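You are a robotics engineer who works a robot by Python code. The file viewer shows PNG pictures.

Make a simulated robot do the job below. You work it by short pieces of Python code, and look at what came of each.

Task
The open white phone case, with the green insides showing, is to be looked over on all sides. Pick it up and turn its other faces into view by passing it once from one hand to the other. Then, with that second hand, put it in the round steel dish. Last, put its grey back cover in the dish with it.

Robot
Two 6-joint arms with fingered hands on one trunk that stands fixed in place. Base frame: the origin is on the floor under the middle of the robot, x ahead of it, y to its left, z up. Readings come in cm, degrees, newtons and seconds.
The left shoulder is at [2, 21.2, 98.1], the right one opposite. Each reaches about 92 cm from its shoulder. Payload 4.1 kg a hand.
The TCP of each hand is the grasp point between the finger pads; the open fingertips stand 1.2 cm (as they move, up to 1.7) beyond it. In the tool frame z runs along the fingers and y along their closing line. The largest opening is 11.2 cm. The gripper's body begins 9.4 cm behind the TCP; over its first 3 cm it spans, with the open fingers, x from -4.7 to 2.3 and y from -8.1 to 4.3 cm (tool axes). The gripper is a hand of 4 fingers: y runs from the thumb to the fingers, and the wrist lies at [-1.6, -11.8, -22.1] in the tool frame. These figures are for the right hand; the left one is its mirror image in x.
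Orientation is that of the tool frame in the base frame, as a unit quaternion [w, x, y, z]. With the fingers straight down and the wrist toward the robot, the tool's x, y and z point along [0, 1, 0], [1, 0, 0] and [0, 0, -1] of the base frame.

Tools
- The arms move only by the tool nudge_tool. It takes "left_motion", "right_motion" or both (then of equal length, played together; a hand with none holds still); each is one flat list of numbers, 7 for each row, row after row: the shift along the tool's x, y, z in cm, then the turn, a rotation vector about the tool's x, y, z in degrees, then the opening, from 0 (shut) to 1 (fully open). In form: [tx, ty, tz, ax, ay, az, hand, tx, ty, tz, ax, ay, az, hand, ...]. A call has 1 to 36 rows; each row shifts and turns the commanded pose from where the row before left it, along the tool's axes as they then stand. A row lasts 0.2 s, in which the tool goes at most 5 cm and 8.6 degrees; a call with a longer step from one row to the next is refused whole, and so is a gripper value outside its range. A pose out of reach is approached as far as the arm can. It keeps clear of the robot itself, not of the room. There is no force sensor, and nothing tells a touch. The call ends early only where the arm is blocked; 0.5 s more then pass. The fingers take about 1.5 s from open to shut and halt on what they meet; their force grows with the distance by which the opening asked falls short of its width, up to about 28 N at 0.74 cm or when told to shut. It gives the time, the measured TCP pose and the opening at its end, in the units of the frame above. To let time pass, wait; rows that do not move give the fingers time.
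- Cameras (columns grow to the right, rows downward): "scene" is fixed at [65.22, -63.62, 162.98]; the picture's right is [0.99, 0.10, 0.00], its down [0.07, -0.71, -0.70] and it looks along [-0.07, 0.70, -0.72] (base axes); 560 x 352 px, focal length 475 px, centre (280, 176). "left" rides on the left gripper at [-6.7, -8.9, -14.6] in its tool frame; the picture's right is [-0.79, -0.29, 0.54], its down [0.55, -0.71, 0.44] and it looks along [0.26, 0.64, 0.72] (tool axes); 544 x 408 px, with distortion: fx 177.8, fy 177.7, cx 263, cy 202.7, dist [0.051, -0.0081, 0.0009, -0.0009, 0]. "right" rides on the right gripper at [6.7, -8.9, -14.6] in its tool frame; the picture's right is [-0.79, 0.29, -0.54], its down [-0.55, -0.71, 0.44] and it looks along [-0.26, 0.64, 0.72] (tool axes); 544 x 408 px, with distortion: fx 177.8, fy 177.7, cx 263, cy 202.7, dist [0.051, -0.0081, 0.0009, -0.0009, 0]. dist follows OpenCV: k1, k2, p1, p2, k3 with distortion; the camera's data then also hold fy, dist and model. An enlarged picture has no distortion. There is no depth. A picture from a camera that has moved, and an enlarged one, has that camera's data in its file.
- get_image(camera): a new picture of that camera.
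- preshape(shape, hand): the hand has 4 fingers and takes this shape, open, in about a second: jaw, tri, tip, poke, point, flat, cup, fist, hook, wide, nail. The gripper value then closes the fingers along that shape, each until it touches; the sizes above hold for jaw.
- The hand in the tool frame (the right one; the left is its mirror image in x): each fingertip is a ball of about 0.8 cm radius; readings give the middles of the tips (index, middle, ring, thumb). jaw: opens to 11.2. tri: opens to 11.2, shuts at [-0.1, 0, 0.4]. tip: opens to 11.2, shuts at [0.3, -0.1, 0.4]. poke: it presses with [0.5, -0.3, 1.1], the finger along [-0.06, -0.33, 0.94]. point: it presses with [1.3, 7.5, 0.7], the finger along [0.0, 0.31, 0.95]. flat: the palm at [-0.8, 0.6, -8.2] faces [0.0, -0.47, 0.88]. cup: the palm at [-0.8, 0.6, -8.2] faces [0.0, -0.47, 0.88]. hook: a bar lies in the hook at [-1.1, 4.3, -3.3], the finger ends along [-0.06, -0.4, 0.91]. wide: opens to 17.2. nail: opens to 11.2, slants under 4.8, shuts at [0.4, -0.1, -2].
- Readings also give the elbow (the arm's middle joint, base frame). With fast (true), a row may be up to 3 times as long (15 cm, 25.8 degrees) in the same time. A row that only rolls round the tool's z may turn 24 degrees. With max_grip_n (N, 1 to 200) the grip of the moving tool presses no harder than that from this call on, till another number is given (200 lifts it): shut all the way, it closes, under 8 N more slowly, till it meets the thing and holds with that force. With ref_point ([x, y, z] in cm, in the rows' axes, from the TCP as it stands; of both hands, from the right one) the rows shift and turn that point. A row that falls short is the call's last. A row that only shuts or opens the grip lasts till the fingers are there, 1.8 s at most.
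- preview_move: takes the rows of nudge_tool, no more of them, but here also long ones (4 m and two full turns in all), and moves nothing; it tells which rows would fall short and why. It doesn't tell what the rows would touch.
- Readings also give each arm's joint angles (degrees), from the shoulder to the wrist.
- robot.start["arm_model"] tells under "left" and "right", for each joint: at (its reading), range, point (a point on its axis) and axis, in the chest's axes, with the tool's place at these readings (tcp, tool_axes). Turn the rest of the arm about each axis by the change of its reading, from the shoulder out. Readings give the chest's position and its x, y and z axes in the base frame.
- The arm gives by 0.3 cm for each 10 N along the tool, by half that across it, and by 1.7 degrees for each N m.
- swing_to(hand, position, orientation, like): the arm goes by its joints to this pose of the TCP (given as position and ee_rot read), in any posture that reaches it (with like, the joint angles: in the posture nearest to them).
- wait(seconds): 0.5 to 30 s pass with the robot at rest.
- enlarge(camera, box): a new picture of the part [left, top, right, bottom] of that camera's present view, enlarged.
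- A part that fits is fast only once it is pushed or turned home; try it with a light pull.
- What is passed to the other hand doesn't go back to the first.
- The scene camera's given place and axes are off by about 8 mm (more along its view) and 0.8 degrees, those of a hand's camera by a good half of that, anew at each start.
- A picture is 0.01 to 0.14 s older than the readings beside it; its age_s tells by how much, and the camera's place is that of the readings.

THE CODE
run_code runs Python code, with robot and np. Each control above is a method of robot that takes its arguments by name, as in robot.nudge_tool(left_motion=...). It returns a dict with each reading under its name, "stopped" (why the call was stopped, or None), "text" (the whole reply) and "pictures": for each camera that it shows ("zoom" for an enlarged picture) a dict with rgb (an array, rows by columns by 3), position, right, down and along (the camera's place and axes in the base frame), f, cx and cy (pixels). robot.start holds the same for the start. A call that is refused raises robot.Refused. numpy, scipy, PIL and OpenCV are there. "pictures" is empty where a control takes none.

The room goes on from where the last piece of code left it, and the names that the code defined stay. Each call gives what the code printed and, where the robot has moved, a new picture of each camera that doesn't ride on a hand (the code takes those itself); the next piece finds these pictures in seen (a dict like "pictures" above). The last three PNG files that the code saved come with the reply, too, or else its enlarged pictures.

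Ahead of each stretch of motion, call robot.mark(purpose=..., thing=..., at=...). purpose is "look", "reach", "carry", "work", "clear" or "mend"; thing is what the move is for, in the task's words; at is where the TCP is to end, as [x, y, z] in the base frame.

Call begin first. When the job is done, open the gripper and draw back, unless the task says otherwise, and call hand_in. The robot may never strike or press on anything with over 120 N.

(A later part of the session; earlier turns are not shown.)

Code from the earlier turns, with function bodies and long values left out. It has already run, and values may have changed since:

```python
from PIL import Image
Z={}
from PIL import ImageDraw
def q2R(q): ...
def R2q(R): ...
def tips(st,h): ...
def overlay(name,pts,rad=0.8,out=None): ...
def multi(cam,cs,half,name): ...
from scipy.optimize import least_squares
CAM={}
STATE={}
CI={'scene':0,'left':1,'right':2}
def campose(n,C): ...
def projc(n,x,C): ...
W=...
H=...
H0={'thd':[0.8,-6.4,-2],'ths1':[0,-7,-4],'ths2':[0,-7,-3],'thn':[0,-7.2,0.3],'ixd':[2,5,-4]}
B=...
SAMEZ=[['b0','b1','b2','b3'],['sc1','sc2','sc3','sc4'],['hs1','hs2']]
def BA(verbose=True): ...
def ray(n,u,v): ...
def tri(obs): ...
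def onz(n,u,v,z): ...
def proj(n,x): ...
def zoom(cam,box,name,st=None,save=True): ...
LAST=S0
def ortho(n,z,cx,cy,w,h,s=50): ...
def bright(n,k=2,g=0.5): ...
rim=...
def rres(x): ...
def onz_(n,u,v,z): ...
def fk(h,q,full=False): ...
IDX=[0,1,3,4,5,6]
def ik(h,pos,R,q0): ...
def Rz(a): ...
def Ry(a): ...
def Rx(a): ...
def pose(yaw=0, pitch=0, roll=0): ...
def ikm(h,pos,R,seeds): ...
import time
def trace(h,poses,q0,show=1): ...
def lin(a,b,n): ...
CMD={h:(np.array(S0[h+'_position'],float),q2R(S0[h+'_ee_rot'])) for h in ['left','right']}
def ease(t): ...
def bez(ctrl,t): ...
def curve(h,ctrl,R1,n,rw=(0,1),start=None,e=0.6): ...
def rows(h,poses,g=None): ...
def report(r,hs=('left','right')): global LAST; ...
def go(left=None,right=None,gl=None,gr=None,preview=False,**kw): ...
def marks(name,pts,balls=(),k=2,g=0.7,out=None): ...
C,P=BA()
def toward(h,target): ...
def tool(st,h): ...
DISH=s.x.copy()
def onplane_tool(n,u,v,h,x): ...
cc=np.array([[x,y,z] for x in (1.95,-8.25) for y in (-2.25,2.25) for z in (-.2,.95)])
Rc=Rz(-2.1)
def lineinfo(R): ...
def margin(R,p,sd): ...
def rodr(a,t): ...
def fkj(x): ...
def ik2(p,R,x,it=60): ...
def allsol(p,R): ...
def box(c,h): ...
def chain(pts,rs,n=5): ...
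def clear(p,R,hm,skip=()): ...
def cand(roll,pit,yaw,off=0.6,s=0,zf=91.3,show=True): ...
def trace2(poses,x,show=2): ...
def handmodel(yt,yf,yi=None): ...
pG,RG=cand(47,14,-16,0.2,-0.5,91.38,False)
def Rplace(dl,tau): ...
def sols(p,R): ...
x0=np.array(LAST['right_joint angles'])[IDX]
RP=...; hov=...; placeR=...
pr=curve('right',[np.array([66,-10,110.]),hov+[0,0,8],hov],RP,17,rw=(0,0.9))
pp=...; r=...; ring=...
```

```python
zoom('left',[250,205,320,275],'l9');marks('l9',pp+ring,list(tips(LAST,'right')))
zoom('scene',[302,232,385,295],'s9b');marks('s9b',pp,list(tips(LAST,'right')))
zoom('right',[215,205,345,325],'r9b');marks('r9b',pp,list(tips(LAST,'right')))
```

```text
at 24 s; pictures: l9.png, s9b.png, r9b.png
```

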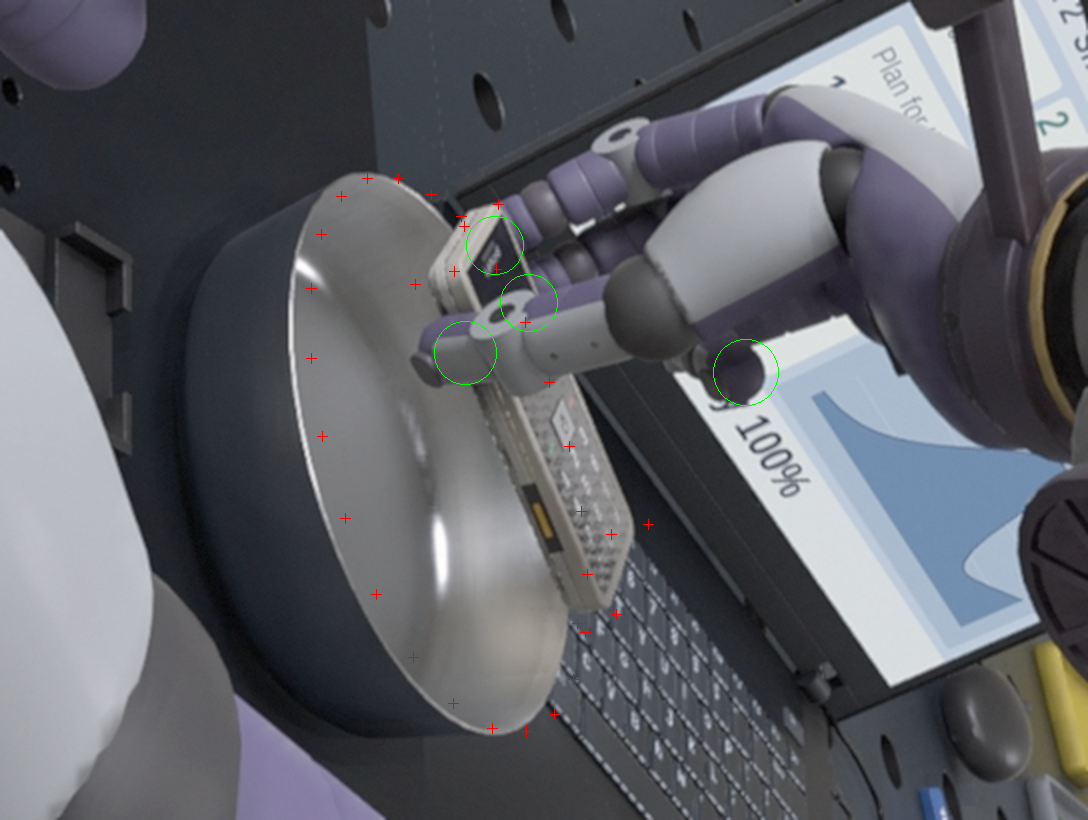

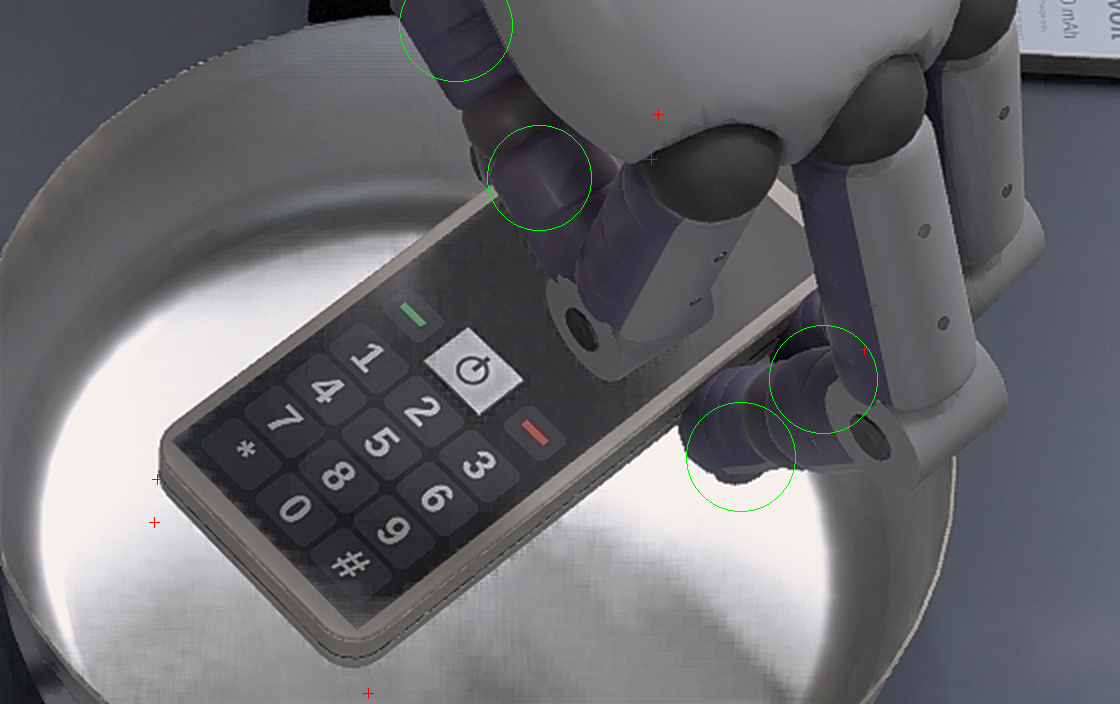

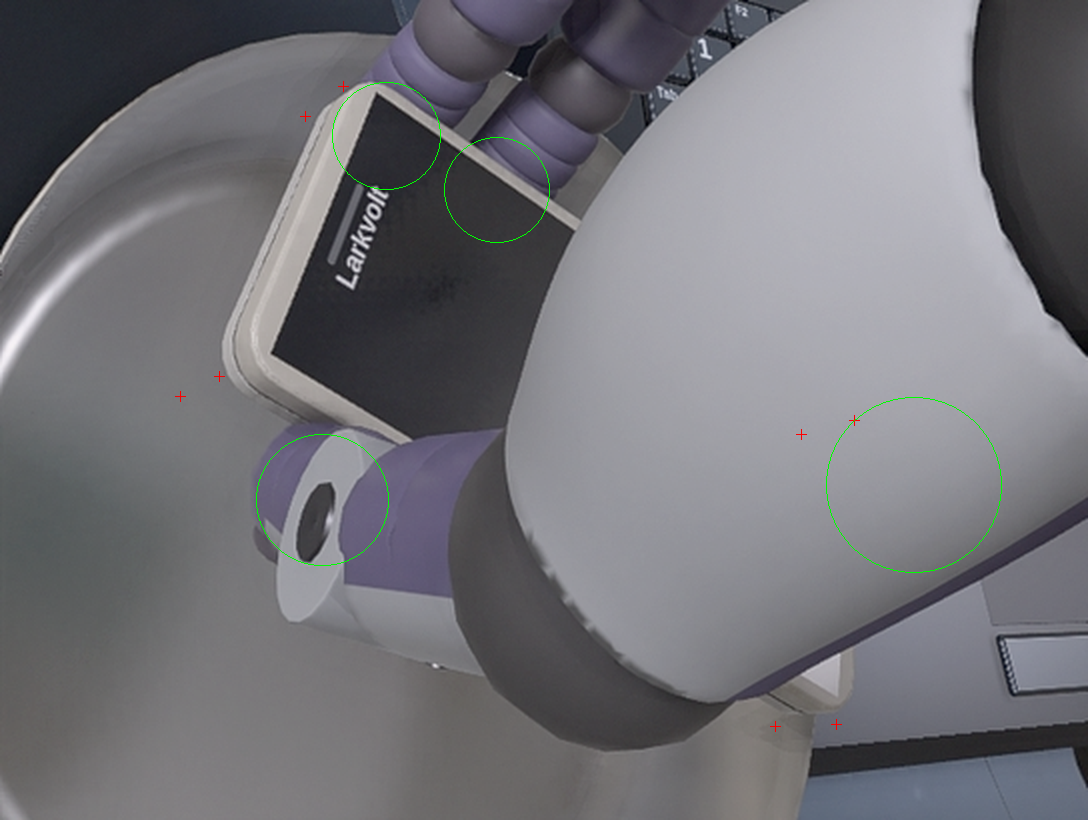

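```python
import cv2
def rawpix(cam,x):
    p=robot.get_image(camera=cam)['pictures'][cam];Z['_t']=p;CAM['_t']=cam
    o,R=campose('_t',C);d=(np.array(x,float).reshape(-1,3)-o)@R
    if cam=='scene': return np.stack([p['cx']+p['f']*d[:,0]/d[:,2],p['cy']+p['f']*d[:,1]/d[:,2]],1),p
    uv=cv2.projectPoints(d,np.zeros(3),np.zeros(3),np.array([[p['f'],0,p['cx']],[0,p['fy'],p['cy']],[0,0,1]]),np.array(p['dist']))[0][:,0]
    uv[d[:,2]<0]=-1
    return uv,p
for c in ['right','left']:
    uv,p=rawpix(c,[P[k] for k in P]);print(c,{k:x.round().astype(int).tolist() for k,x in zip(P,uv)})
    Image.fromarray(p['rgb']).resize((1088,816)).save(c+'.png')
```

```text
right {'b0': [-1, -1], 'b1': [8044, 2411], 'b2': [330, 420], 'b3': [225, 127], 'spk': [-107, 470], 'sc1': [-63, 452], 'sc2': [-87, 494], 'sc3': [127, 384], 'sc4': [104, 325], 'tri': [-64, 121], 'cwin': [99, 131], 'hs1': [-30, 241], 'hs2': [-27, 222], 'h1': [-44, 515], 'h2': [82, 441], 'h3': [-33, 341], 'h4': [83, 305], 'h5': [-26, 295], 'h6': [83, 270]}
left {'b0': [155, 265], 'b1': [198, 119], 'b2': [281, 294], 'b3': [271, 192], 'spk': [231, 225], 'sc1': [229, 227], 'sc2': [233, 230], 'sc3': [252, 240], 'sc4': [249, 226], 'tri': [234, 169], 'cwin': [250, 181], 'hs1': [234, 195], 'hs2': [234, 192], 'h1': [229, 240], 'h2': [241, 246], 'h3': [231, 214], 'h4': [242, 220], 'h5': [231, 206], 'h6': [242, 213]}
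at 24 s; pictures: right.png, left.png
```

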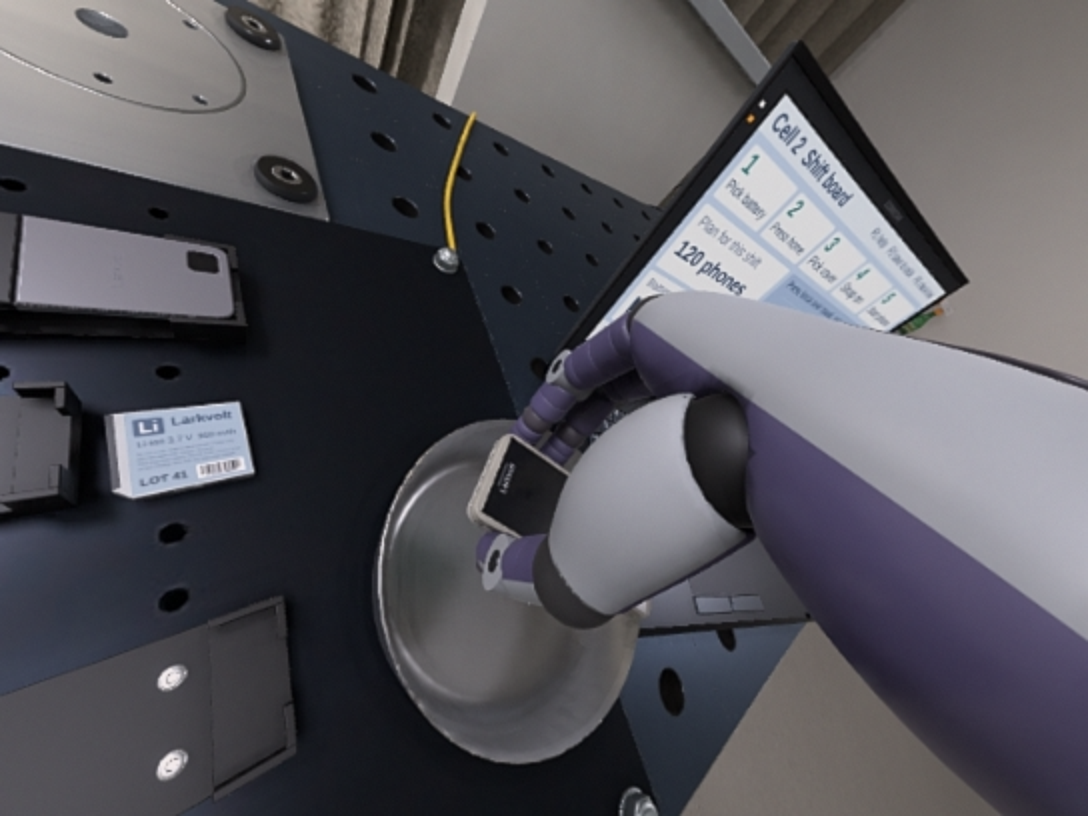

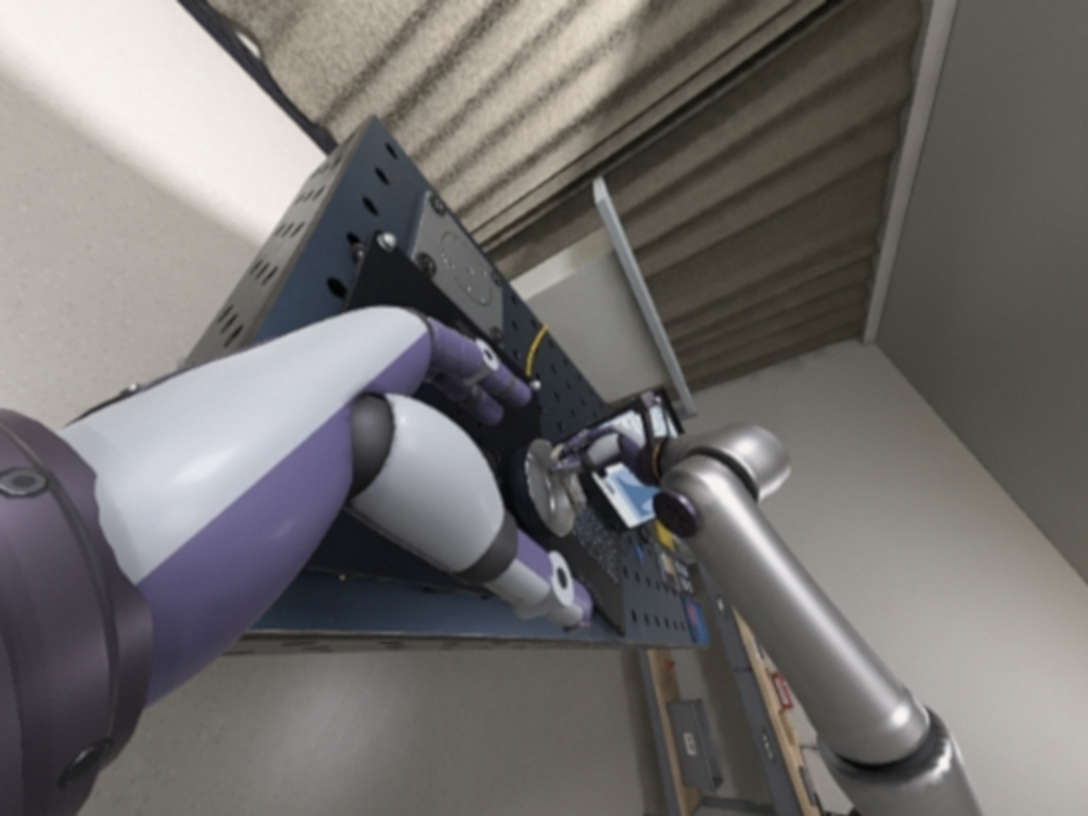

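```python
def multi(cam,cs,half,name,pts=()):
    ims=[]
    for i,(u,v) in enumerate(cs):
        W_,H_=(560,352) if cam=='scene' else (544,408)
        zoom(cam,[max(0,u-half),max(0,v-half),min(W_,u+half),min(H_,v+half)],name+str(i),save=False)
        im=Image.fromarray(bright(name+str(i),1,0.7));d=ImageDraw.Draw(im)
        for k in pts:
            (a,b),w=projc(name+str(i),P[k],C)
            if w>0 and abs(a)<2000 and abs(b)<2000: d.line([a-4,b,a+4,b],fill='red');d.line([a,b-4,a,b+4],fill='red');d.text((a+5,b+3),k,fill='yellow')
        ims.append(np.array(im))
    h,w=ims[0].shape[:2]
    out=np.zeros((2*h,2*w,3),np.uint8)
    for i,a in enumerate(ims): out[(i//2)*h:(i//2+1)*h,(i%2)*w:(i%2+1)*w]=a
    Image.fromarray(out).save(name+'.png')
multi('right',[(223,128),(100,131),(86,283),(86,360)],28,'r9m',list(P))
multi('left',[(193,121),(267,192),(238,135),(338,205)],25,'l9m',list(P))
multi('scene',[(337,212),(494,199),(510,276),(430,222)],28,'s9m',list(P))
```

```text
at 24 s; pictures: r9m.png, l9m.png, s9m.png
```

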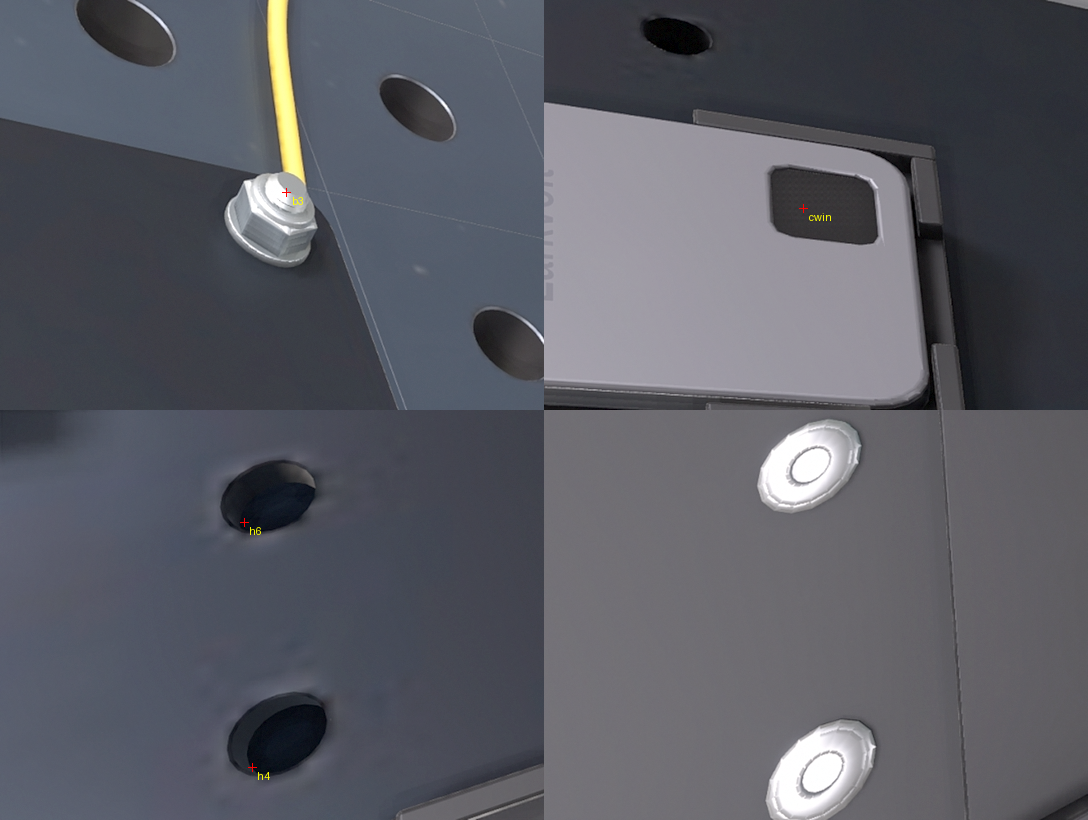

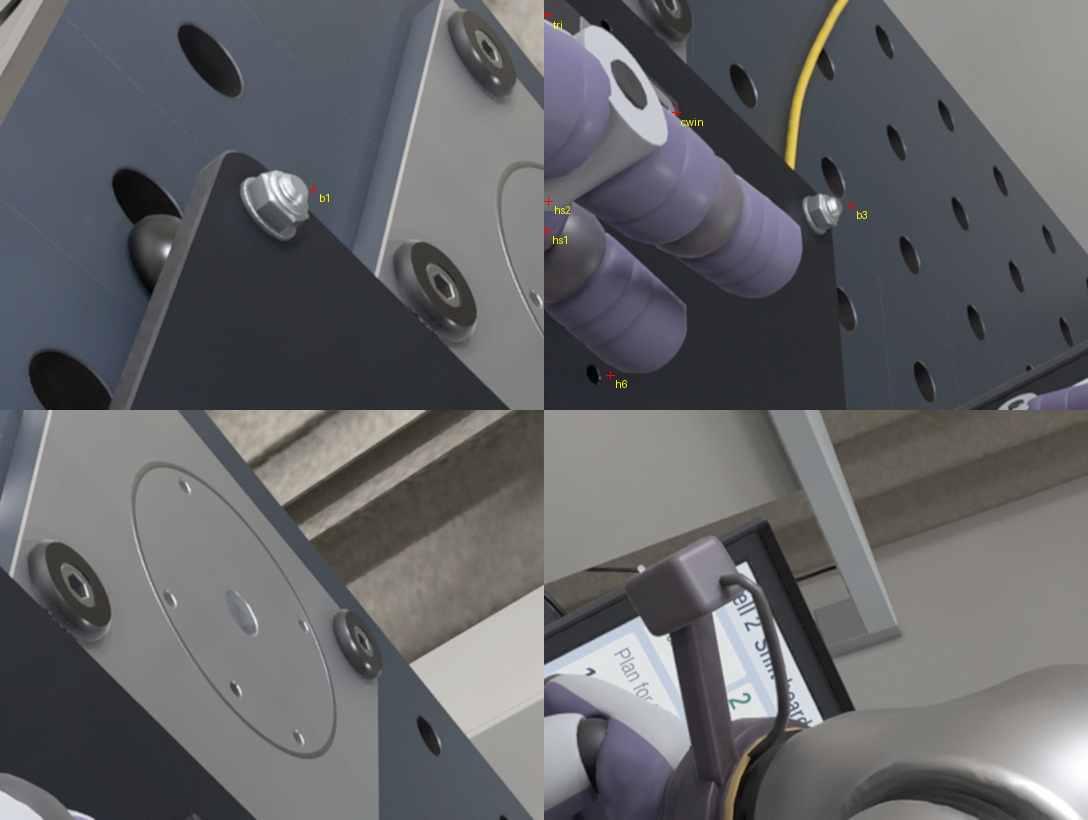

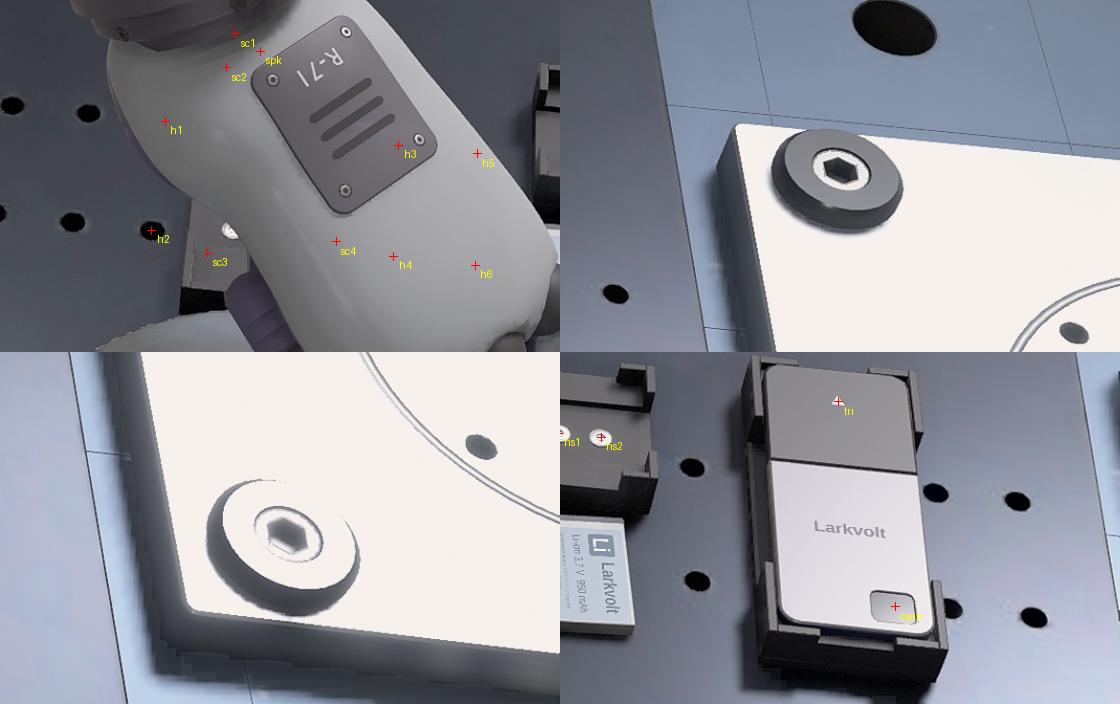

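```python
def add(k,*o): W.setdefault(k,[]).extend(o)
h2=lambda n,u,v:(n,u/2,v/2)
add('b3',('r9m0',290,187),('l9m1',291,208),h2('l6',161,72));add('cwin',('r9m1',279,205));add('h6',('r9m2',268,86),('l9m1',50,374));add('h4',('r9m2',277,323),h2('l3',488,97),h2('l4',513,83))
add('cs1',('r9m3',266,55),h2('s_arm',969,432),h2('s4',557,631));add('cs2',('r9m3',277,362),h2('s_arm',909,425),h2('r4',637,652),h2('l4',675,389))
add('b1',('l9m0',292,188));add('ps1',('l9m0',446,286),('l9m2',77,175),('s9m1',281,170),('lb1',368,44));add('ps2',('l9m2',363,234),('s9m2',287,182),('rb3',139,32))
add('h2',h2('l3',693,492),h2('l4',762,537));add('h1',h2('l3',422,642),h2('l4',519,662))
SAMEZ+= [['ps1','ps2'],['cs1','cs2']]
hh=lambda n,h,u,v:(n,h,u/2,v/2)
H['Rth']=[hh('s8','right',375,233),hh('r8','right',525,622),hh('l8','right',615,368),hh('r9b','right',316,522),hh('l9','right',502,313)];H0['Rth']=[1.1,-3.9,-2.1]
H['Rix']=[hh('s8','right',773,364),hh('r9','right',562,153),hh('l9','right',622,134)];H0['Rix']=[1.9,4.1,-3.8]
H['Lth']=[hh('s4','left',335,288),hh('l4','left',400,538),hh('s5','left',355,263),hh('l5','left',345,790),hh('r4','left',457,411)];H0['Lth']=[1.1,-3.9,-2.1]
H['Lix']=[hh('s4','left',745,300),hh('s5','left',728,264),hh('l5','left',105,38),hh('l6','left',112,105)];H0['Lix']=[1.9,4.1,-3.8]
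H['Oth']=[hh('s8l','left',357,371),hh('l8','left',186,728)];H0['Oth']=[1.1,-5.5,-2.1]
H['Oix']=[hh('s8l','left',751,403),('l9m1','left',88,84)];H0['Oix']=[2,5,-4]
H['TL']=[hh('s8','right',479,193),hh('r8','right',474,452)];H0['TL']=[1.6,-1.9,-.2]
H['TR']=[hh('s8','right',667,241),hh('r8','right',579,195)];H0['TR']=[1.6,1.9,-.2]
B+=[('s8l','left',3,161,226),('s8l','left',0,378.5,269),('s8l','left',1,367,300.5),('l6','right',0,230.5,68.5),('l6','right',1,176,109.5),('l6','right',3,328.5,324)]
def skey(st,h): return (h,)+tuple(np.round(np.array(st[h+'_position'])/0.5).astype(int))
KEYS=[]
def gkey(st,h):
    p=np.array(st[h+'_position'])
    for i,(h_,p_) in enumerate(KEYS):
        if h_==h and np.linalg.norm(p-p_)<0.3: return i
    KEYS.append((h,p));return len(KEYS)-1
PC={}
def campose(n,C,D=None):
    D=PC if D is None else D
    p=Z[n];c=C[CI[CAM[n]]]
    if '_R' not in p:
        R=np.array([p['right'],p['down'],p['along']]).T;U,_,Vt=np.linalg.svd(R);p['_R']=U@Vt
    R=p['_R'];o=np.array(p['position'])+R@c[:3];R=R@rv(c[3:])
    if CAM[n]!='scene' and n in STATE:
        k=gkey(STATE[n],CAM[n])
        if k in D:
            t=np.array(STATE[n][CAM[n]+'_position']);Rd=rv(D[k][3:]);o=t+D[k][:3]+Rd@(o-t);R=Rd@R
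    return o,R
def rv(v):
    v=np.radians(v);t=np.linalg.norm(v);return rodr(v/t,t) if t>1e-12 else np.eye(3)
def toolc(st,h,D=None):
    D=PC if D is None else D
    p,R=tool(st,h);k=gkey(st,h)
    return (p+D[k][:3],rv(D[k][3:])@R) if k in D else (p,R)
def BA2(sp=0.1,sr=0.25,verbose=True):
    wk=list(W);hk=list(H);names=set([o[0] for k in W for o in W[k]]+[o[0] for k in H for o in H[k]]+[b[0] for b in B])
    pk=sorted(set([gkey(STATE[n],CAM[n]) for n in names if CAM[n]!='scene']+[gkey(STATE[o[0]],o[1]) for k in H for o in H[k]]+[gkey(STATE[b[0]],b[1]) for b in B]))
    TT={(n,h):(gkey(STATE[n],h),)+tool(STATE[n],h) for n in names for h in ['left','right']}
    x0=np.concatenate([C.ravel()]+[P[k] if k in P else tri(W[k])[0] for k in wk]+[H0[k] for k in hk]+[PC.get(k,np.zeros(6)) for k in pk])
    a=18+3*len(wk);b=a+3*len(hk)
    def res(x,lab=None):
        Cc=x[:18].reshape(3,6);Pp=dict(zip(wk,x[18:a].reshape(-1,3)));Q=dict(zip(hk,x[a:b].reshape(-1,3)));D=dict(zip(pk,x[b:].reshape(-1,6)))
        cp={n:campose(n,Cc,D) for n in names};RDs={k:rv(D[k][3:]) for k in pk}
        def er(n,X,u,v):
            o,R=cp[n];d=(X-o)@R;p=Z[n];return d[:2]-np.array([u-p['cx'],v-p['cy']])/p['f']*d[2]
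        def tw(n,h,q):
            k,p,R=TT[n,h];return p+D[k][:3]+RDs[k]@(R@q)
        r=[Cc[0]/[.7,.7,1.8,.6,.6,.6],Cc[1]/[.4,.4,1.1,.45,.45,.45],Cc[2]/[.4,.4,1.1,.45,.45,.45]]+[D[k]/[sp,sp,sp,sr,sr,sr] for k in pk]
        for k in wk:
            for n,u,v in W[k]:
                e=er(n,Pp[k],u,v);r.append(e/0.04)
                if lab is not None: lab.append((k,n,e.round(2)))
        for k in hk:
            for n,h,u,v in H[k]:
                e=er(n,tw(n,h,Q[k]*([-1,1,1] if h=='left' else 1)),u,v);r.append(e/0.06)
                if lab is not None: lab.append((k,n,e.round(2)))
            r.append((Q[k]-H0[k])/3)
        for n,h,i,u,v in B:
            e=er(n,tw(n,h,np.array(STATE[n][h+'_fingertips'][i])),u,v);r.append(e/0.15)
            if lab is not None: lab.append(('ball%d'%i,n,e.round(2)))
        for g in SAMEZ:
            z=np.array([Pp[k][2] for k in g]);r.append((z-z.mean())/0.02)
        return np.concatenate(r)
    s=least_squares(res,x0,loss='soft_l1',f_scale=2,max_nfev=25)
    Cc=s.x[:18].reshape(3,6);Pp=dict(zip(wk,s.x[18:a].reshape(-1,3)));D=dict(zip(pk,s.x[b:].reshape(-1,6)))
    sd=np.sqrt(np.diag(np.linalg.inv(s.jac.T@s.jac)))
    if verbose:
        print(Cc.round(2),s.cost)
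        for i,k in enumerate(wk): print(k,Pp[k].round(2),sd[18+3*i:21+3*i].round(2))
        print(dict(zip(hk,s.x[a:b].reshape(-1,3).round(2).tolist())))
        for k in pk: print(KEYS[k],D[k].round(2))
        lab=[];res(s.x,lab);print([l for l in lab if np.abs(l[2]).max()>0.1])
    return Cc,Pp,D
t=time.time();C,P,PC=BA2();print(time.time()-t)
```

```text
[[-0.33  0.1   0.39 -0.36 -0.81  0.15]
 [-0.22 -0.13 -0.47  0.07  0.23 -0.24]
 [ 0.04 -0.05  1.37  0.56  0.14  0.1 ]] 757.5585735365345
b0 [55.93 16.08 91.03] [0.08 0.08 0.08]
b1 [93.48 14.78 91.02] [0.12 0.09 0.08]
b2 [ 54.5  -21.38  91.02] [0.07 0.07 0.08]
b3 [ 92.03 -22.69  91.01] [0.12 0.09 0.08]
spk [67.77  1.39 91.41] [0.07 0.06 0.09]
sc1 [66.94  2.05 91.44] [0.07 0.06 0.08]
sc2 [66.71  0.56 91.44] [0.07 0.06 0.08]
sc3 [66.43 -7.02 91.44] [0.07 0.05 0.08]
sc4 [70.27 -6.19 91.44] [0.07 0.06 0.08]
tri [86.63  0.73 91.34] [0.1  0.08 0.09]
cwin [87.42 -7.24 91.34] [0.1  0.07 0.09]
hs1 [78.04 -0.64 90.41] [0.08 0.06 0.09]
hs2 [79.35 -0.68 90.41] [0.09 0.07 0.09]
h1 [64.86 -0.25 89.56] [0.06 0.06 0.08]
h2 [64.69 -4.78 89.56] [0.06 0.05 0.08]
h3 [72.35 -0.56 89.57] [0.07 0.06 0.08]
h4 [72.22 -5.07 89.58] [0.07 0.06 0.08]
h5 [74.83 -0.64 89.57] [0.08 0.06 0.08]
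h6 [74.69 -5.17 89.56] [0.08 0.06 0.08]
cs1 [69.65 -4.99 89.98] [0.07 0.06 0.09]
cs2 [67.19 -4.88 89.99] [0.07 0.06 0.09]
ps1 [101.     6.16  88.04] [0.14 0.1  0.1 ]
ps2 [100.28 -12.92  88.05] [0.14 0.1  0.1 ]
{'thd': [1.11, -5.83, -1.98], 'ths1': [0.18, -5.84, -4.57], 'ths2': [0.13, -6.2, -3.53], 'thn': [0.0, -7.37, 0.11], 'ixd': [2.09, 4.67, -3.87], 'Rth': [0.87, -3.77, -1.85], 'Rix': [2.01, 4.21, -3.96], 'Lth': [0.9, -3.79, -1.99], 'Lix': [2.03, 4.16, -3.92], 'Oth': [0.91, -5.35, -2.2], 'Oix': [2.12, 5.08, -4.05], 'TL': [1.63, -1.98, -0.72], 'TR': [1.63, 1.98, -0.67]}
('right', array([ 39.59, -24.2 , 123.55])) [ 0.06  0.04  0.01  0.01 -0.32 -0.02]
('left', array([ 43.89,  15.06, 116.54])) [ 0.06  0.01 -0.14  0.18 -0.28  0.16]
('right', array([ 71.21, -17.01,  96.04])) [-0.1   0.06  0.12  0.14  0.06  0.02]
('left', array([ 60.8 ,  -0.93, 105.63])) [ 0.07 -0.04  0.05 -0.26 -0.23 -0.14]
('right', array([ 61.85,  -1.85, 109.84])) [ 0.01  0.11  0.02 -0.05 -0.06 -0.  ]
('left', array([ 54.91,  15.09, 108.81])) [-0.03 -0.11  0.04  0.04 -0.03 -0.05]
('left', array([68.44, -1.52, 91.54])) [-0.11 -0.01 -0.04  0.   -0.03  0.  ]
('left', array([68.45, -1.64, 95.08])) [-0.    0.03 -0.09 -0.11  0.12 -0.05]
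('left', array([68.44, -1.34, 95.59])) [ 0.03 -0.09  0.02 -0.08  0.    0.15]
[('b1', 'lb1', array([-0.13,  0.03])), ('b3', 'l9m1', array([ 0.05, -0.14])), ('h4', 'l4', array([0.92, 1.7 ])), ('ps1', 'l9m0', array([-0.11, -0.02])), ('ps2', 'l9m2', array([-0.03, 11.35])), ('Lth', 'l5', array([-0.04,  0.2 ])), ('Lix', 's4', array([-0.01,  0.13])), ('ball3', 'l_th', array([-0.11, -0.07])), ('ball3', 'r_th', array([ 0.16, -0.14])), ('ball0', 'l_fi', array([-0.13,  0.03])), ('ball1', 'l_fi', array([-0.13, -0.11])), ('ball2', 'l_fi', array([-0.13, -0.12])), ('ball1', 'r_fi', array([ 0.12, -0.01])), ('ball3', 's_lt', array([-0.11, -0.18])), ('ball0', 's_lt', array([ 0.06, -0.14])), ('ball1', 's8l', array([-0.12,  0.02])), ('ball3', 'l6', array([0.09, 0.12]))]
20.069417715072632
at 24 s; pictures: none, as the robot has not moved
```

```python
W['h4']=[o for o in W['h4'] if o[0]!='l4'];add('h6',h2('l4',513,83));W['ps2']=[o for o in W['ps2'] if o[0]!='l9m2']
C,P,PC=BA2()
rim['l9']=[(292/2,320/2),(370/2,173/2),(495/2,735/2),(566/2,630/2),(360/2,610/2)]
rim['r9']=[(160/2,600/2),(215/2,420/2),(420/2,276/2)]
rim['s9']=[(257/2,385/2),(525/2,635/2),(797/2,420/2),(440/2,178/2)]
s=least_squares(rres,[70,-17,94,8],loss='soft_l1',f_scale=.05);print('dish',s.x.round(2),np.round(s.fun,2));DISH=s.x.copy()
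pn,Rn=toolc(LAST,'right')
for k,o in {'TL':[h2('r9b',271,353),h2('l9',481,291)],'TR':[h2('r9b',376,94),h2('l9',496,216)],'pw':[h2('s9b',473,369),h2('l9',564,421)],'red':[h2('s9b',535,432),h2('l9',572,402)],'BL':[h2('s9b',172,441),h2('l9',600,594)],'BR':[h2('s9b',360,627),h2('l9',629,530)],'BL2':[h2('s9b',172,441),h2('r9b',838,694)]}.items():
    x,e=tri(o);print(k,x,e,(Rn.T@(x-pn)).round(2))
```

```text
[[-0.47  0.15  0.16 -0.34 -0.73  0.17]
 [-0.22 -0.12 -0.56  0.11  0.19 -0.25]
 [ 0.05 -0.06  1.33  0.55  0.16  0.09]] 61.04289908963791
b0 [55.95 16.16 90.95] [0.08 0.08 0.08]
b1 [93.64 14.85 90.95] [0.12 0.09 0.08]
b2 [ 54.48 -21.42  90.95] [0.07 0.07 0.08]
b3 [ 92.15 -22.76  90.94] [0.11 0.09 0.08]
spk [67.81  1.41 91.34] [0.07 0.06 0.09]
sc1 [66.98  2.08 91.37] [0.07 0.06 0.08]
sc2 [66.74  0.58 91.37] [0.07 0.06 0.08]
sc3 [66.46 -7.02 91.37] [0.07 0.05 0.08]
sc4 [70.31 -6.2  91.38] [0.07 0.06 0.08]
tri [86.74  0.74 91.27] [0.1  0.07 0.09]
cwin [87.52 -7.25 91.27] [0.1  0.07 0.09]
hs1 [78.11 -0.63 90.33] [0.08 0.06 0.08]
hs2 [79.43 -0.67 90.34] [0.08 0.06 0.08]
h1 [64.89 -0.23 89.48] [0.06 0.05 0.08]
h2 [64.71 -4.78 89.48] [0.06 0.05 0.08]
h3 [72.4  -0.54 89.49] [0.07 0.06 0.08]
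h4 [72.25 -5.08 89.49] [0.07 0.06 0.08]
h5 [74.89 -0.63 89.49] [0.08 0.06 0.08]
h6 [74.76 -5.18 89.49] [0.07 0.06 0.08]
cs1 [69.69 -5.   89.92] [0.07 0.06 0.09]
cs2 [67.23 -4.89 89.93] [0.07 0.06 0.09]
ps1 [101.21   6.21  87.94] [0.13 0.09 0.1 ]
ps2 [100.39 -12.99  87.94] [0.13 0.09 0.1 ]
{'thd': [1.09, -5.85, -1.98], 'ths1': [0.04, -5.81, -4.39], 'ths2': [-0.0, -6.18, -3.34], 'thn': [-0.11, -7.38, 0.32], 'ixd': [2.09, 4.67, -3.89], 'Rth': [0.87, -3.78, -1.86], 'Rix': [2.02, 4.21, -3.99], 'Lth': [0.88, -3.79, -1.93], 'Lix': [2.02, 4.2, -3.9], 'Oth': [0.91, -5.37, -2.23], 'Oix': [2.13, 5.12, -4.08], 'TL': [1.62, -1.99, -0.74], 'TR': [1.63, 1.98, -0.69]}
('right', array([ 39.59, -24.2 , 123.55])) [ 0.   -0.01  0.04  0.06 -0.31 -0.05]
('left', array([ 43.89,  15.06, 116.54])) [ 0.03  0.05 -0.12  0.24 -0.23  0.16]
('right', array([ 71.21, -17.01,  96.04])) [-0.04  0.04  0.09  0.09  0.1   0.03]
('left', array([ 60.8 ,  -0.93, 105.63])) [ 0.06 -0.01  0.07 -0.28 -0.2  -0.18]
('right', array([ 61.85,  -1.85, 109.84])) [ 0.02  0.11  0.02 -0.04 -0.05  0.  ]
('left', array([ 54.91,  15.09, 108.81])) [-0.05 -0.07  0.02 -0.04 -0.08 -0.01]
('left', array([68.44, -1.52, 91.54])) [-0.08 -0.02 -0.09  0.03  0.02 -0.03]
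('left', array([68.45, -1.64, 95.08])) [ 0.01  0.02 -0.02 -0.11 -0.07  0.03]
('left', array([68.44, -1.34, 95.59])) [ 0.06 -0.09 -0.03 -0.07  0.04  0.12]
[('b1', 'lb1', array([-0.13,  0.03])), ('ps1', 'l9m0', array([-0.12,  0.  ])), ('Lth', 'l5', array([-0.03,  0.19])), ('ball3', 'l_th', array([-0.12, -0.11])), ('ball3', 'r_th', array([ 0.16, -0.16])), ('ball0', 'l_fi', array([-0.11,  0.04])), ('ball1', 'l_fi', array([-0.11, -0.1 ])), ('ball2', 'l_fi', array([-0.1 , -0.11])), ('ball3', 's_lt', array([-0.1 , -0.18])), ('ball0', 's_lt', array([ 0.04, -0.13])), ('ball3', 's8l', array([-0.11, -0.05])), ('ball0', 's8l', array([-0.14, -0.06])), ('ball1', 's8l', array([-0.16,  0.02]))]
dish [ 68.29 -18.23  93.65   7.47] [ 0.02 -0.02  0.   -0.04 -0.25 -0.    0.01 -0.01  0.01  0.04  0.01  0.01
 -0.04 -0.32  0.1  -0.02  0.03 -0.08  0.1  -0.01 -0.11  0.09  0.02 -0.01
  0.17 -0.09 -0.1   0.12 -0.03  0.02  0.01  0.09]
TL [ 70.65 -14.53  97.  ] [0.3, 0.3] [ 1.37 -2.09 -0.86]
TR [ 73.8  -17.45  96.54] [0.0, 0.0] [ 1.52  2.2  -0.4 ]
pw [ 68.39 -19.53  96.74] [0.05, 0.05] [-3.77 -0.17 -0.62]
red [ 69.29 -20.48  96.66] [0.01, 0.01] [-3.81  1.14 -0.54]
BL [ 64.12 -20.98  96.4 ] [0.08, 0.08] [-7.81 -2.18 -0.29]
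BR [ 66.77 -23.83  96.37] [0.13, 0.13] [-7.96  1.71 -0.27]
BL2 [ 64.08 -21.16  96.62] [0.03, 0.03] [-7.96 -2.08 -0.51]
at 24 s; pictures: none, as the robot has not moved
```

```python
FZ=89.65
def dishclear(p,R,hm):
    out={}
    for k,a in hm.items():
        X=p+a[:,:3]@R.T;r=np.hypot(X[:,0]-DISH[0],X[:,1]-DISH[1]);dz=np.maximum(X[:,2]-DISH[2],0)
        d=np.hypot(r-DISH[3],dz)-a[:,3];out[k]=(round(float(d.min()),2),round(float((X[:,2]-a[:,3]).min()-FZ),2))
    return out
RP2=RP@Ry(3)
print((RP2@np.array([-8.2,0,0])).round(2))
placeR=np.array([DISH[0],DISH[1],90.9])+RP[:,0]*2.85+RP[:,1]*1.2
print(placeR,dishclear(placeR,RP2,handmodel(-2.77,2.62)),dishclear(placeR,RP2,handmodel(-3.5,3.35)))
```

```text
[-5.79 -5.79 -0.43]
[ 71.15485856 -17.06340503  90.9       ] {'thumb': (2.5, 0.2), 'middle': (0.2, 0.04), 'index': (0.5, 0.12), 'ring': (2.72, 4.03), 'palm': (6.53, 9.38)} {'thumb': (2.31, 0.2), 'middle': (-0.18, 0.04), 'index': (0.13, 0.13), 'ring': (2.72, 4.03), 'palm': (6.53, 9.38)}
at 24 s; pictures: none, as the robot has not moved
```

```python
placeR=np.array([DISH[0],DISH[1],90.9])+RP[:,0]*2.85+RP[:,1]*1.1
pn,Rn=toolc(LAST,'right');tg=placeR-(pn-CMD['right'][0])
robot.mark(purpose='carry',thing='open white phone case',at=[float(x) for x in placeR])
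r=go(right=curve('right',[tg+[0,0,2],tg],RP2,6,rw=(0,0.6)))
ring=[np.array([DISH[0]+DISH[3]*np.cos(a),DISH[1]+DISH[3]*np.sin(a),DISH[2]]) for a in np.linspace(0,2*np.pi,24,endpoint=False)]
zoom('scene',[280,222,395,322],'s10');marks('s10',ring,list(tips(LAST,'right')))
zoom('right',[170,150,380,330],'r10');marks('r10',ring,list(tips(LAST,'right')))
zoom('left',[250,205,320,275],'l10');marks('l10',ring,list(tips(LAST,'right')))
```

```text
right 6 rows, max step 1.16 0.97
t 25.7 stopped None
right [70.95, -17.06, 91.18] err [-0.06 -0.13  0.26] [-0.   0.   0.2] w 3.77 tri tips [[0.82, 2.42, 0.48], [-1.11, 2.43, 0.43], [-2.86, -2.42, -6.32], [0.19, -2.87, 0.32]] q [-17.0, 53.6, 0.0, 71.6, -64.6, 56.2, 96.9]
at 26 s; pictures: scene, s10.png, r10.png, l10.png
```

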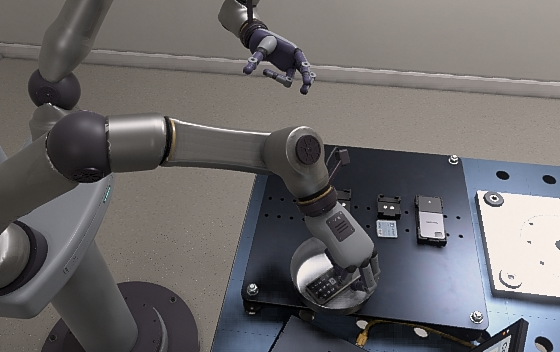

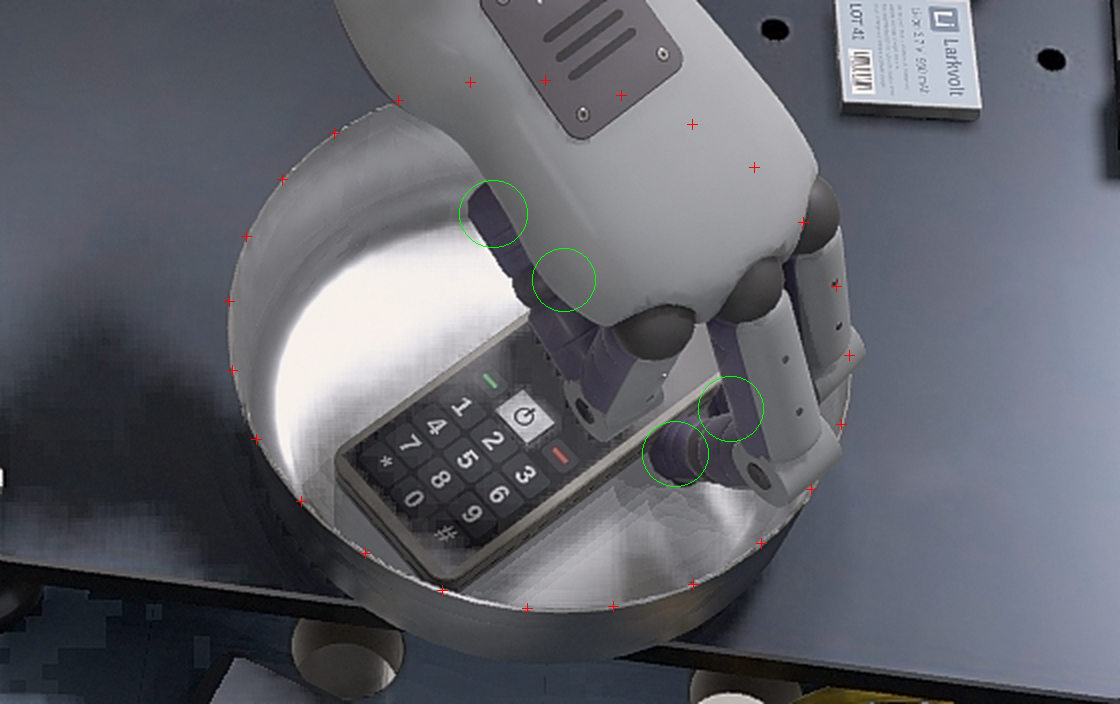

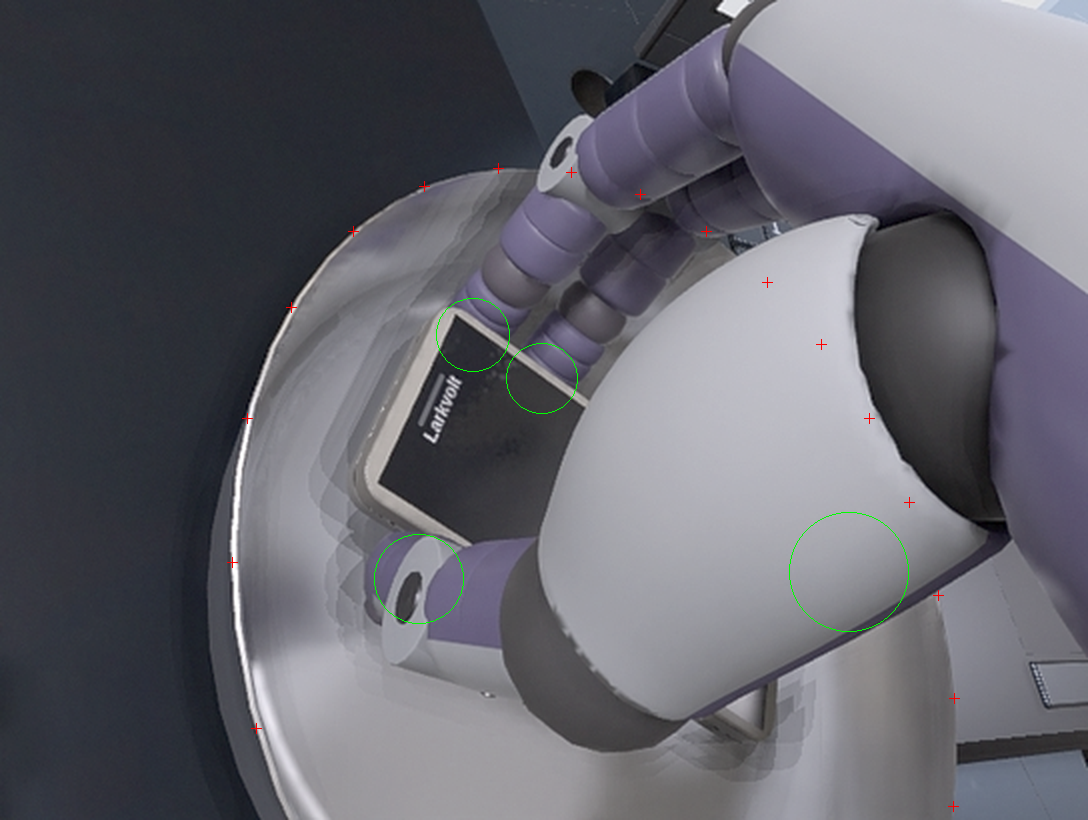

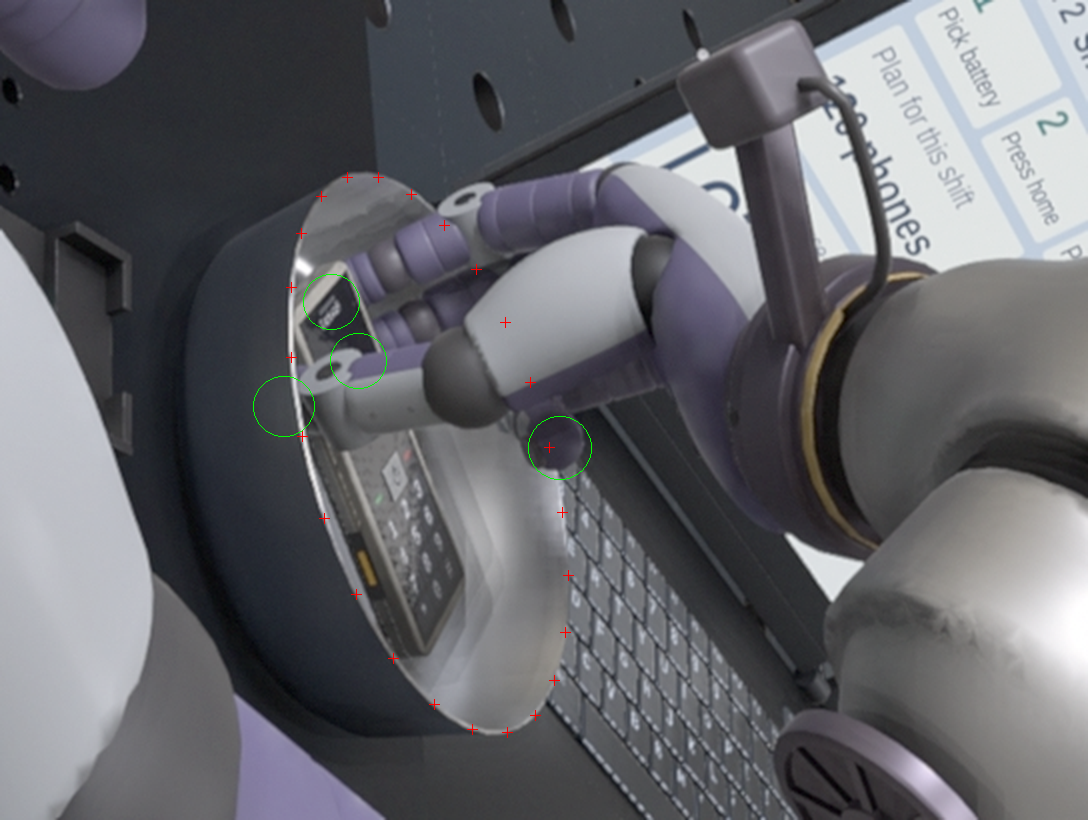

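```python
p0,R0=CMD['right']
robot.mark(purpose='clear',thing='open white phone case',at=[float(x) for x in p0+[0,0,5.5]])
ps=[(p0+[0,0,dz]+RP[:,1]*dy,R0) for dz,dy in [(0.15,0),(0.25,-0.1),(0.3,-0.2),(0.35,-0.3)]]
r=go(right=ps,gr=[0.48]*4)
zoom('scene',[280,222,395,322],'s11');marks('s11',ring,list(tips(LAST,'right')))
zoom('right',[170,150,380,330],'r11');marks('r11',ring,list(tips(LAST,'right')))
```

```text
right 4 rows, max step 0.15 0.0
t 27.0 stopped None
right [70.82, -16.82, 91.29] err [ 0.03 -0.1   0.02] [0.1 0.2 0.1] w 5.31 tri tips [[0.97, 3.29, 0.42], [-1.12, 3.53, 0.37], [-2.73, -2.16, -4.73], [0.04, -3.7, 0.27]] q [-17.3, 53.4, 0.0, 71.6, -64.1, 56.5, 96.7]
at 27 s; pictures: scene, s11.png, r11.png
```

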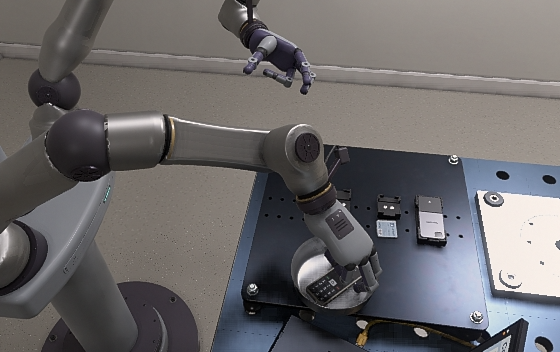

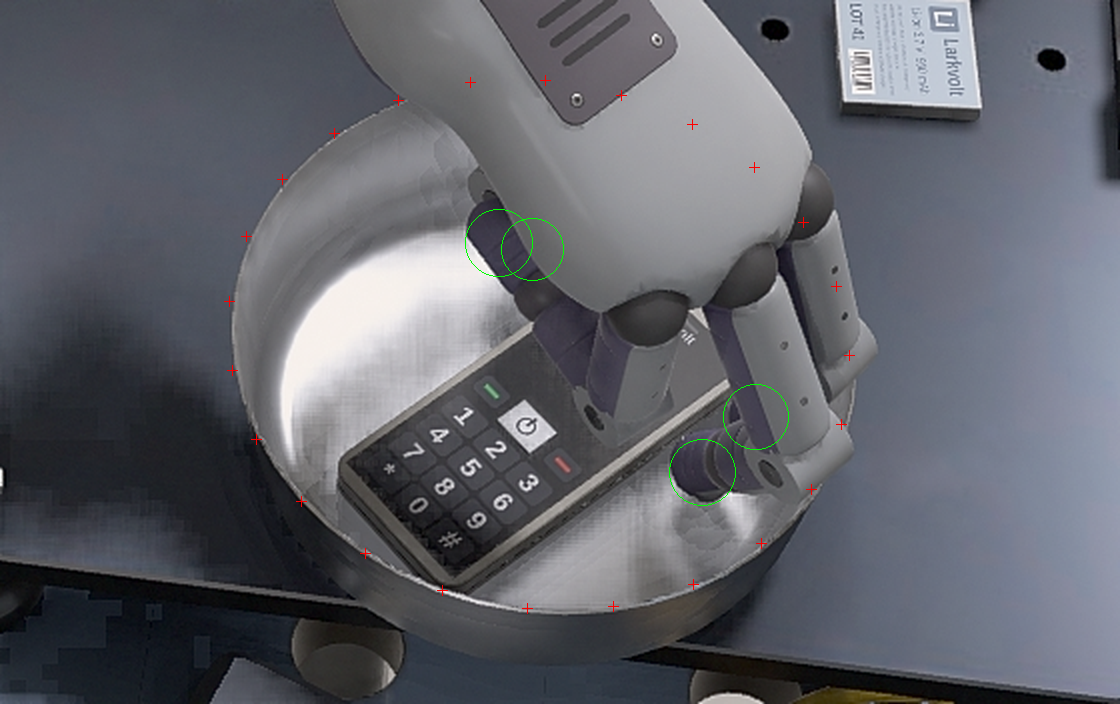

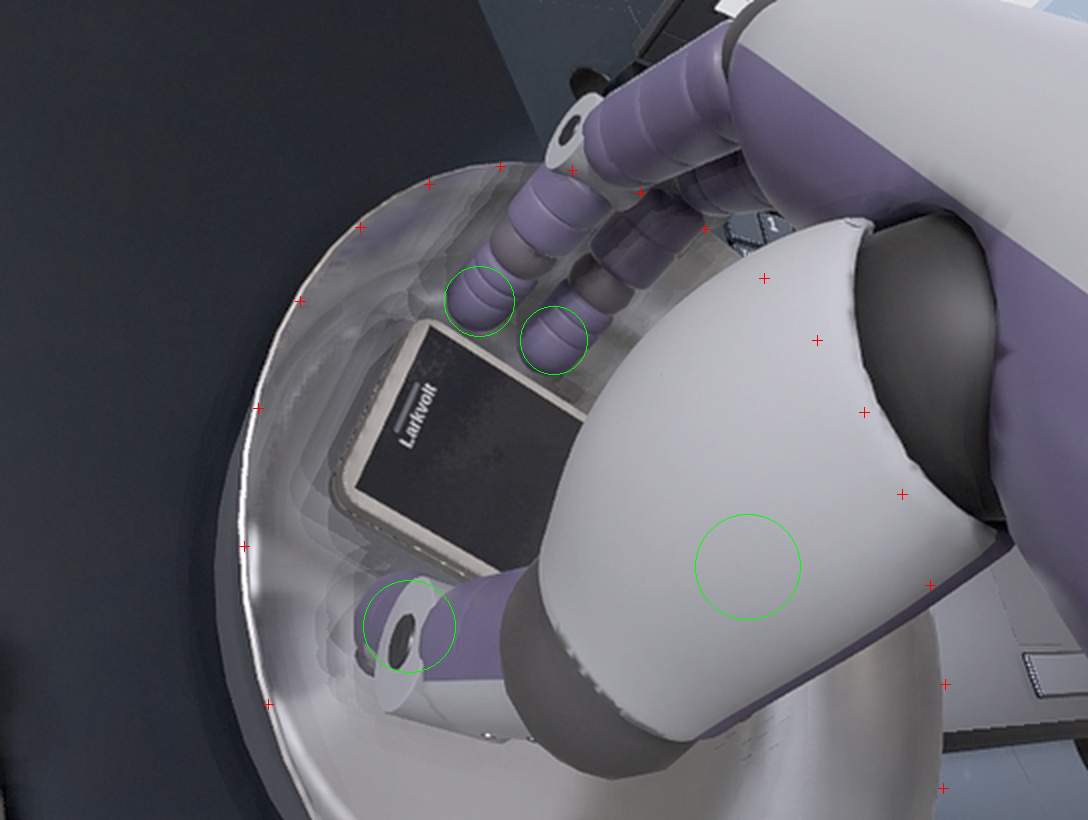

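```python
zoom('left',[250,205,320,275],'l11');marks('l11',ring,list(tips(LAST,'right')))
zc=91.27
e1=onz('s_cover',220,134,zc);e2=onz('s_cover',346,147,zc);e3=onz('s_cover',278,55,zc);e4=onz('s_cover',290,278,zc);print(e1,e2,e3,e4)
Image.fromarray(np.hstack([ortho(n,zc,86.5,-3,8,14) for n in ['s9m3','r_cover','r9m1']])).save('o_cover.png')
```

```text
[84.36 -1.87 91.27] [88.84 -2.04 91.27] [86.88  2.25 91.27] [86.17 -8.21 91.27]
at 27 s; pictures: l11.png, o_cover.png
```

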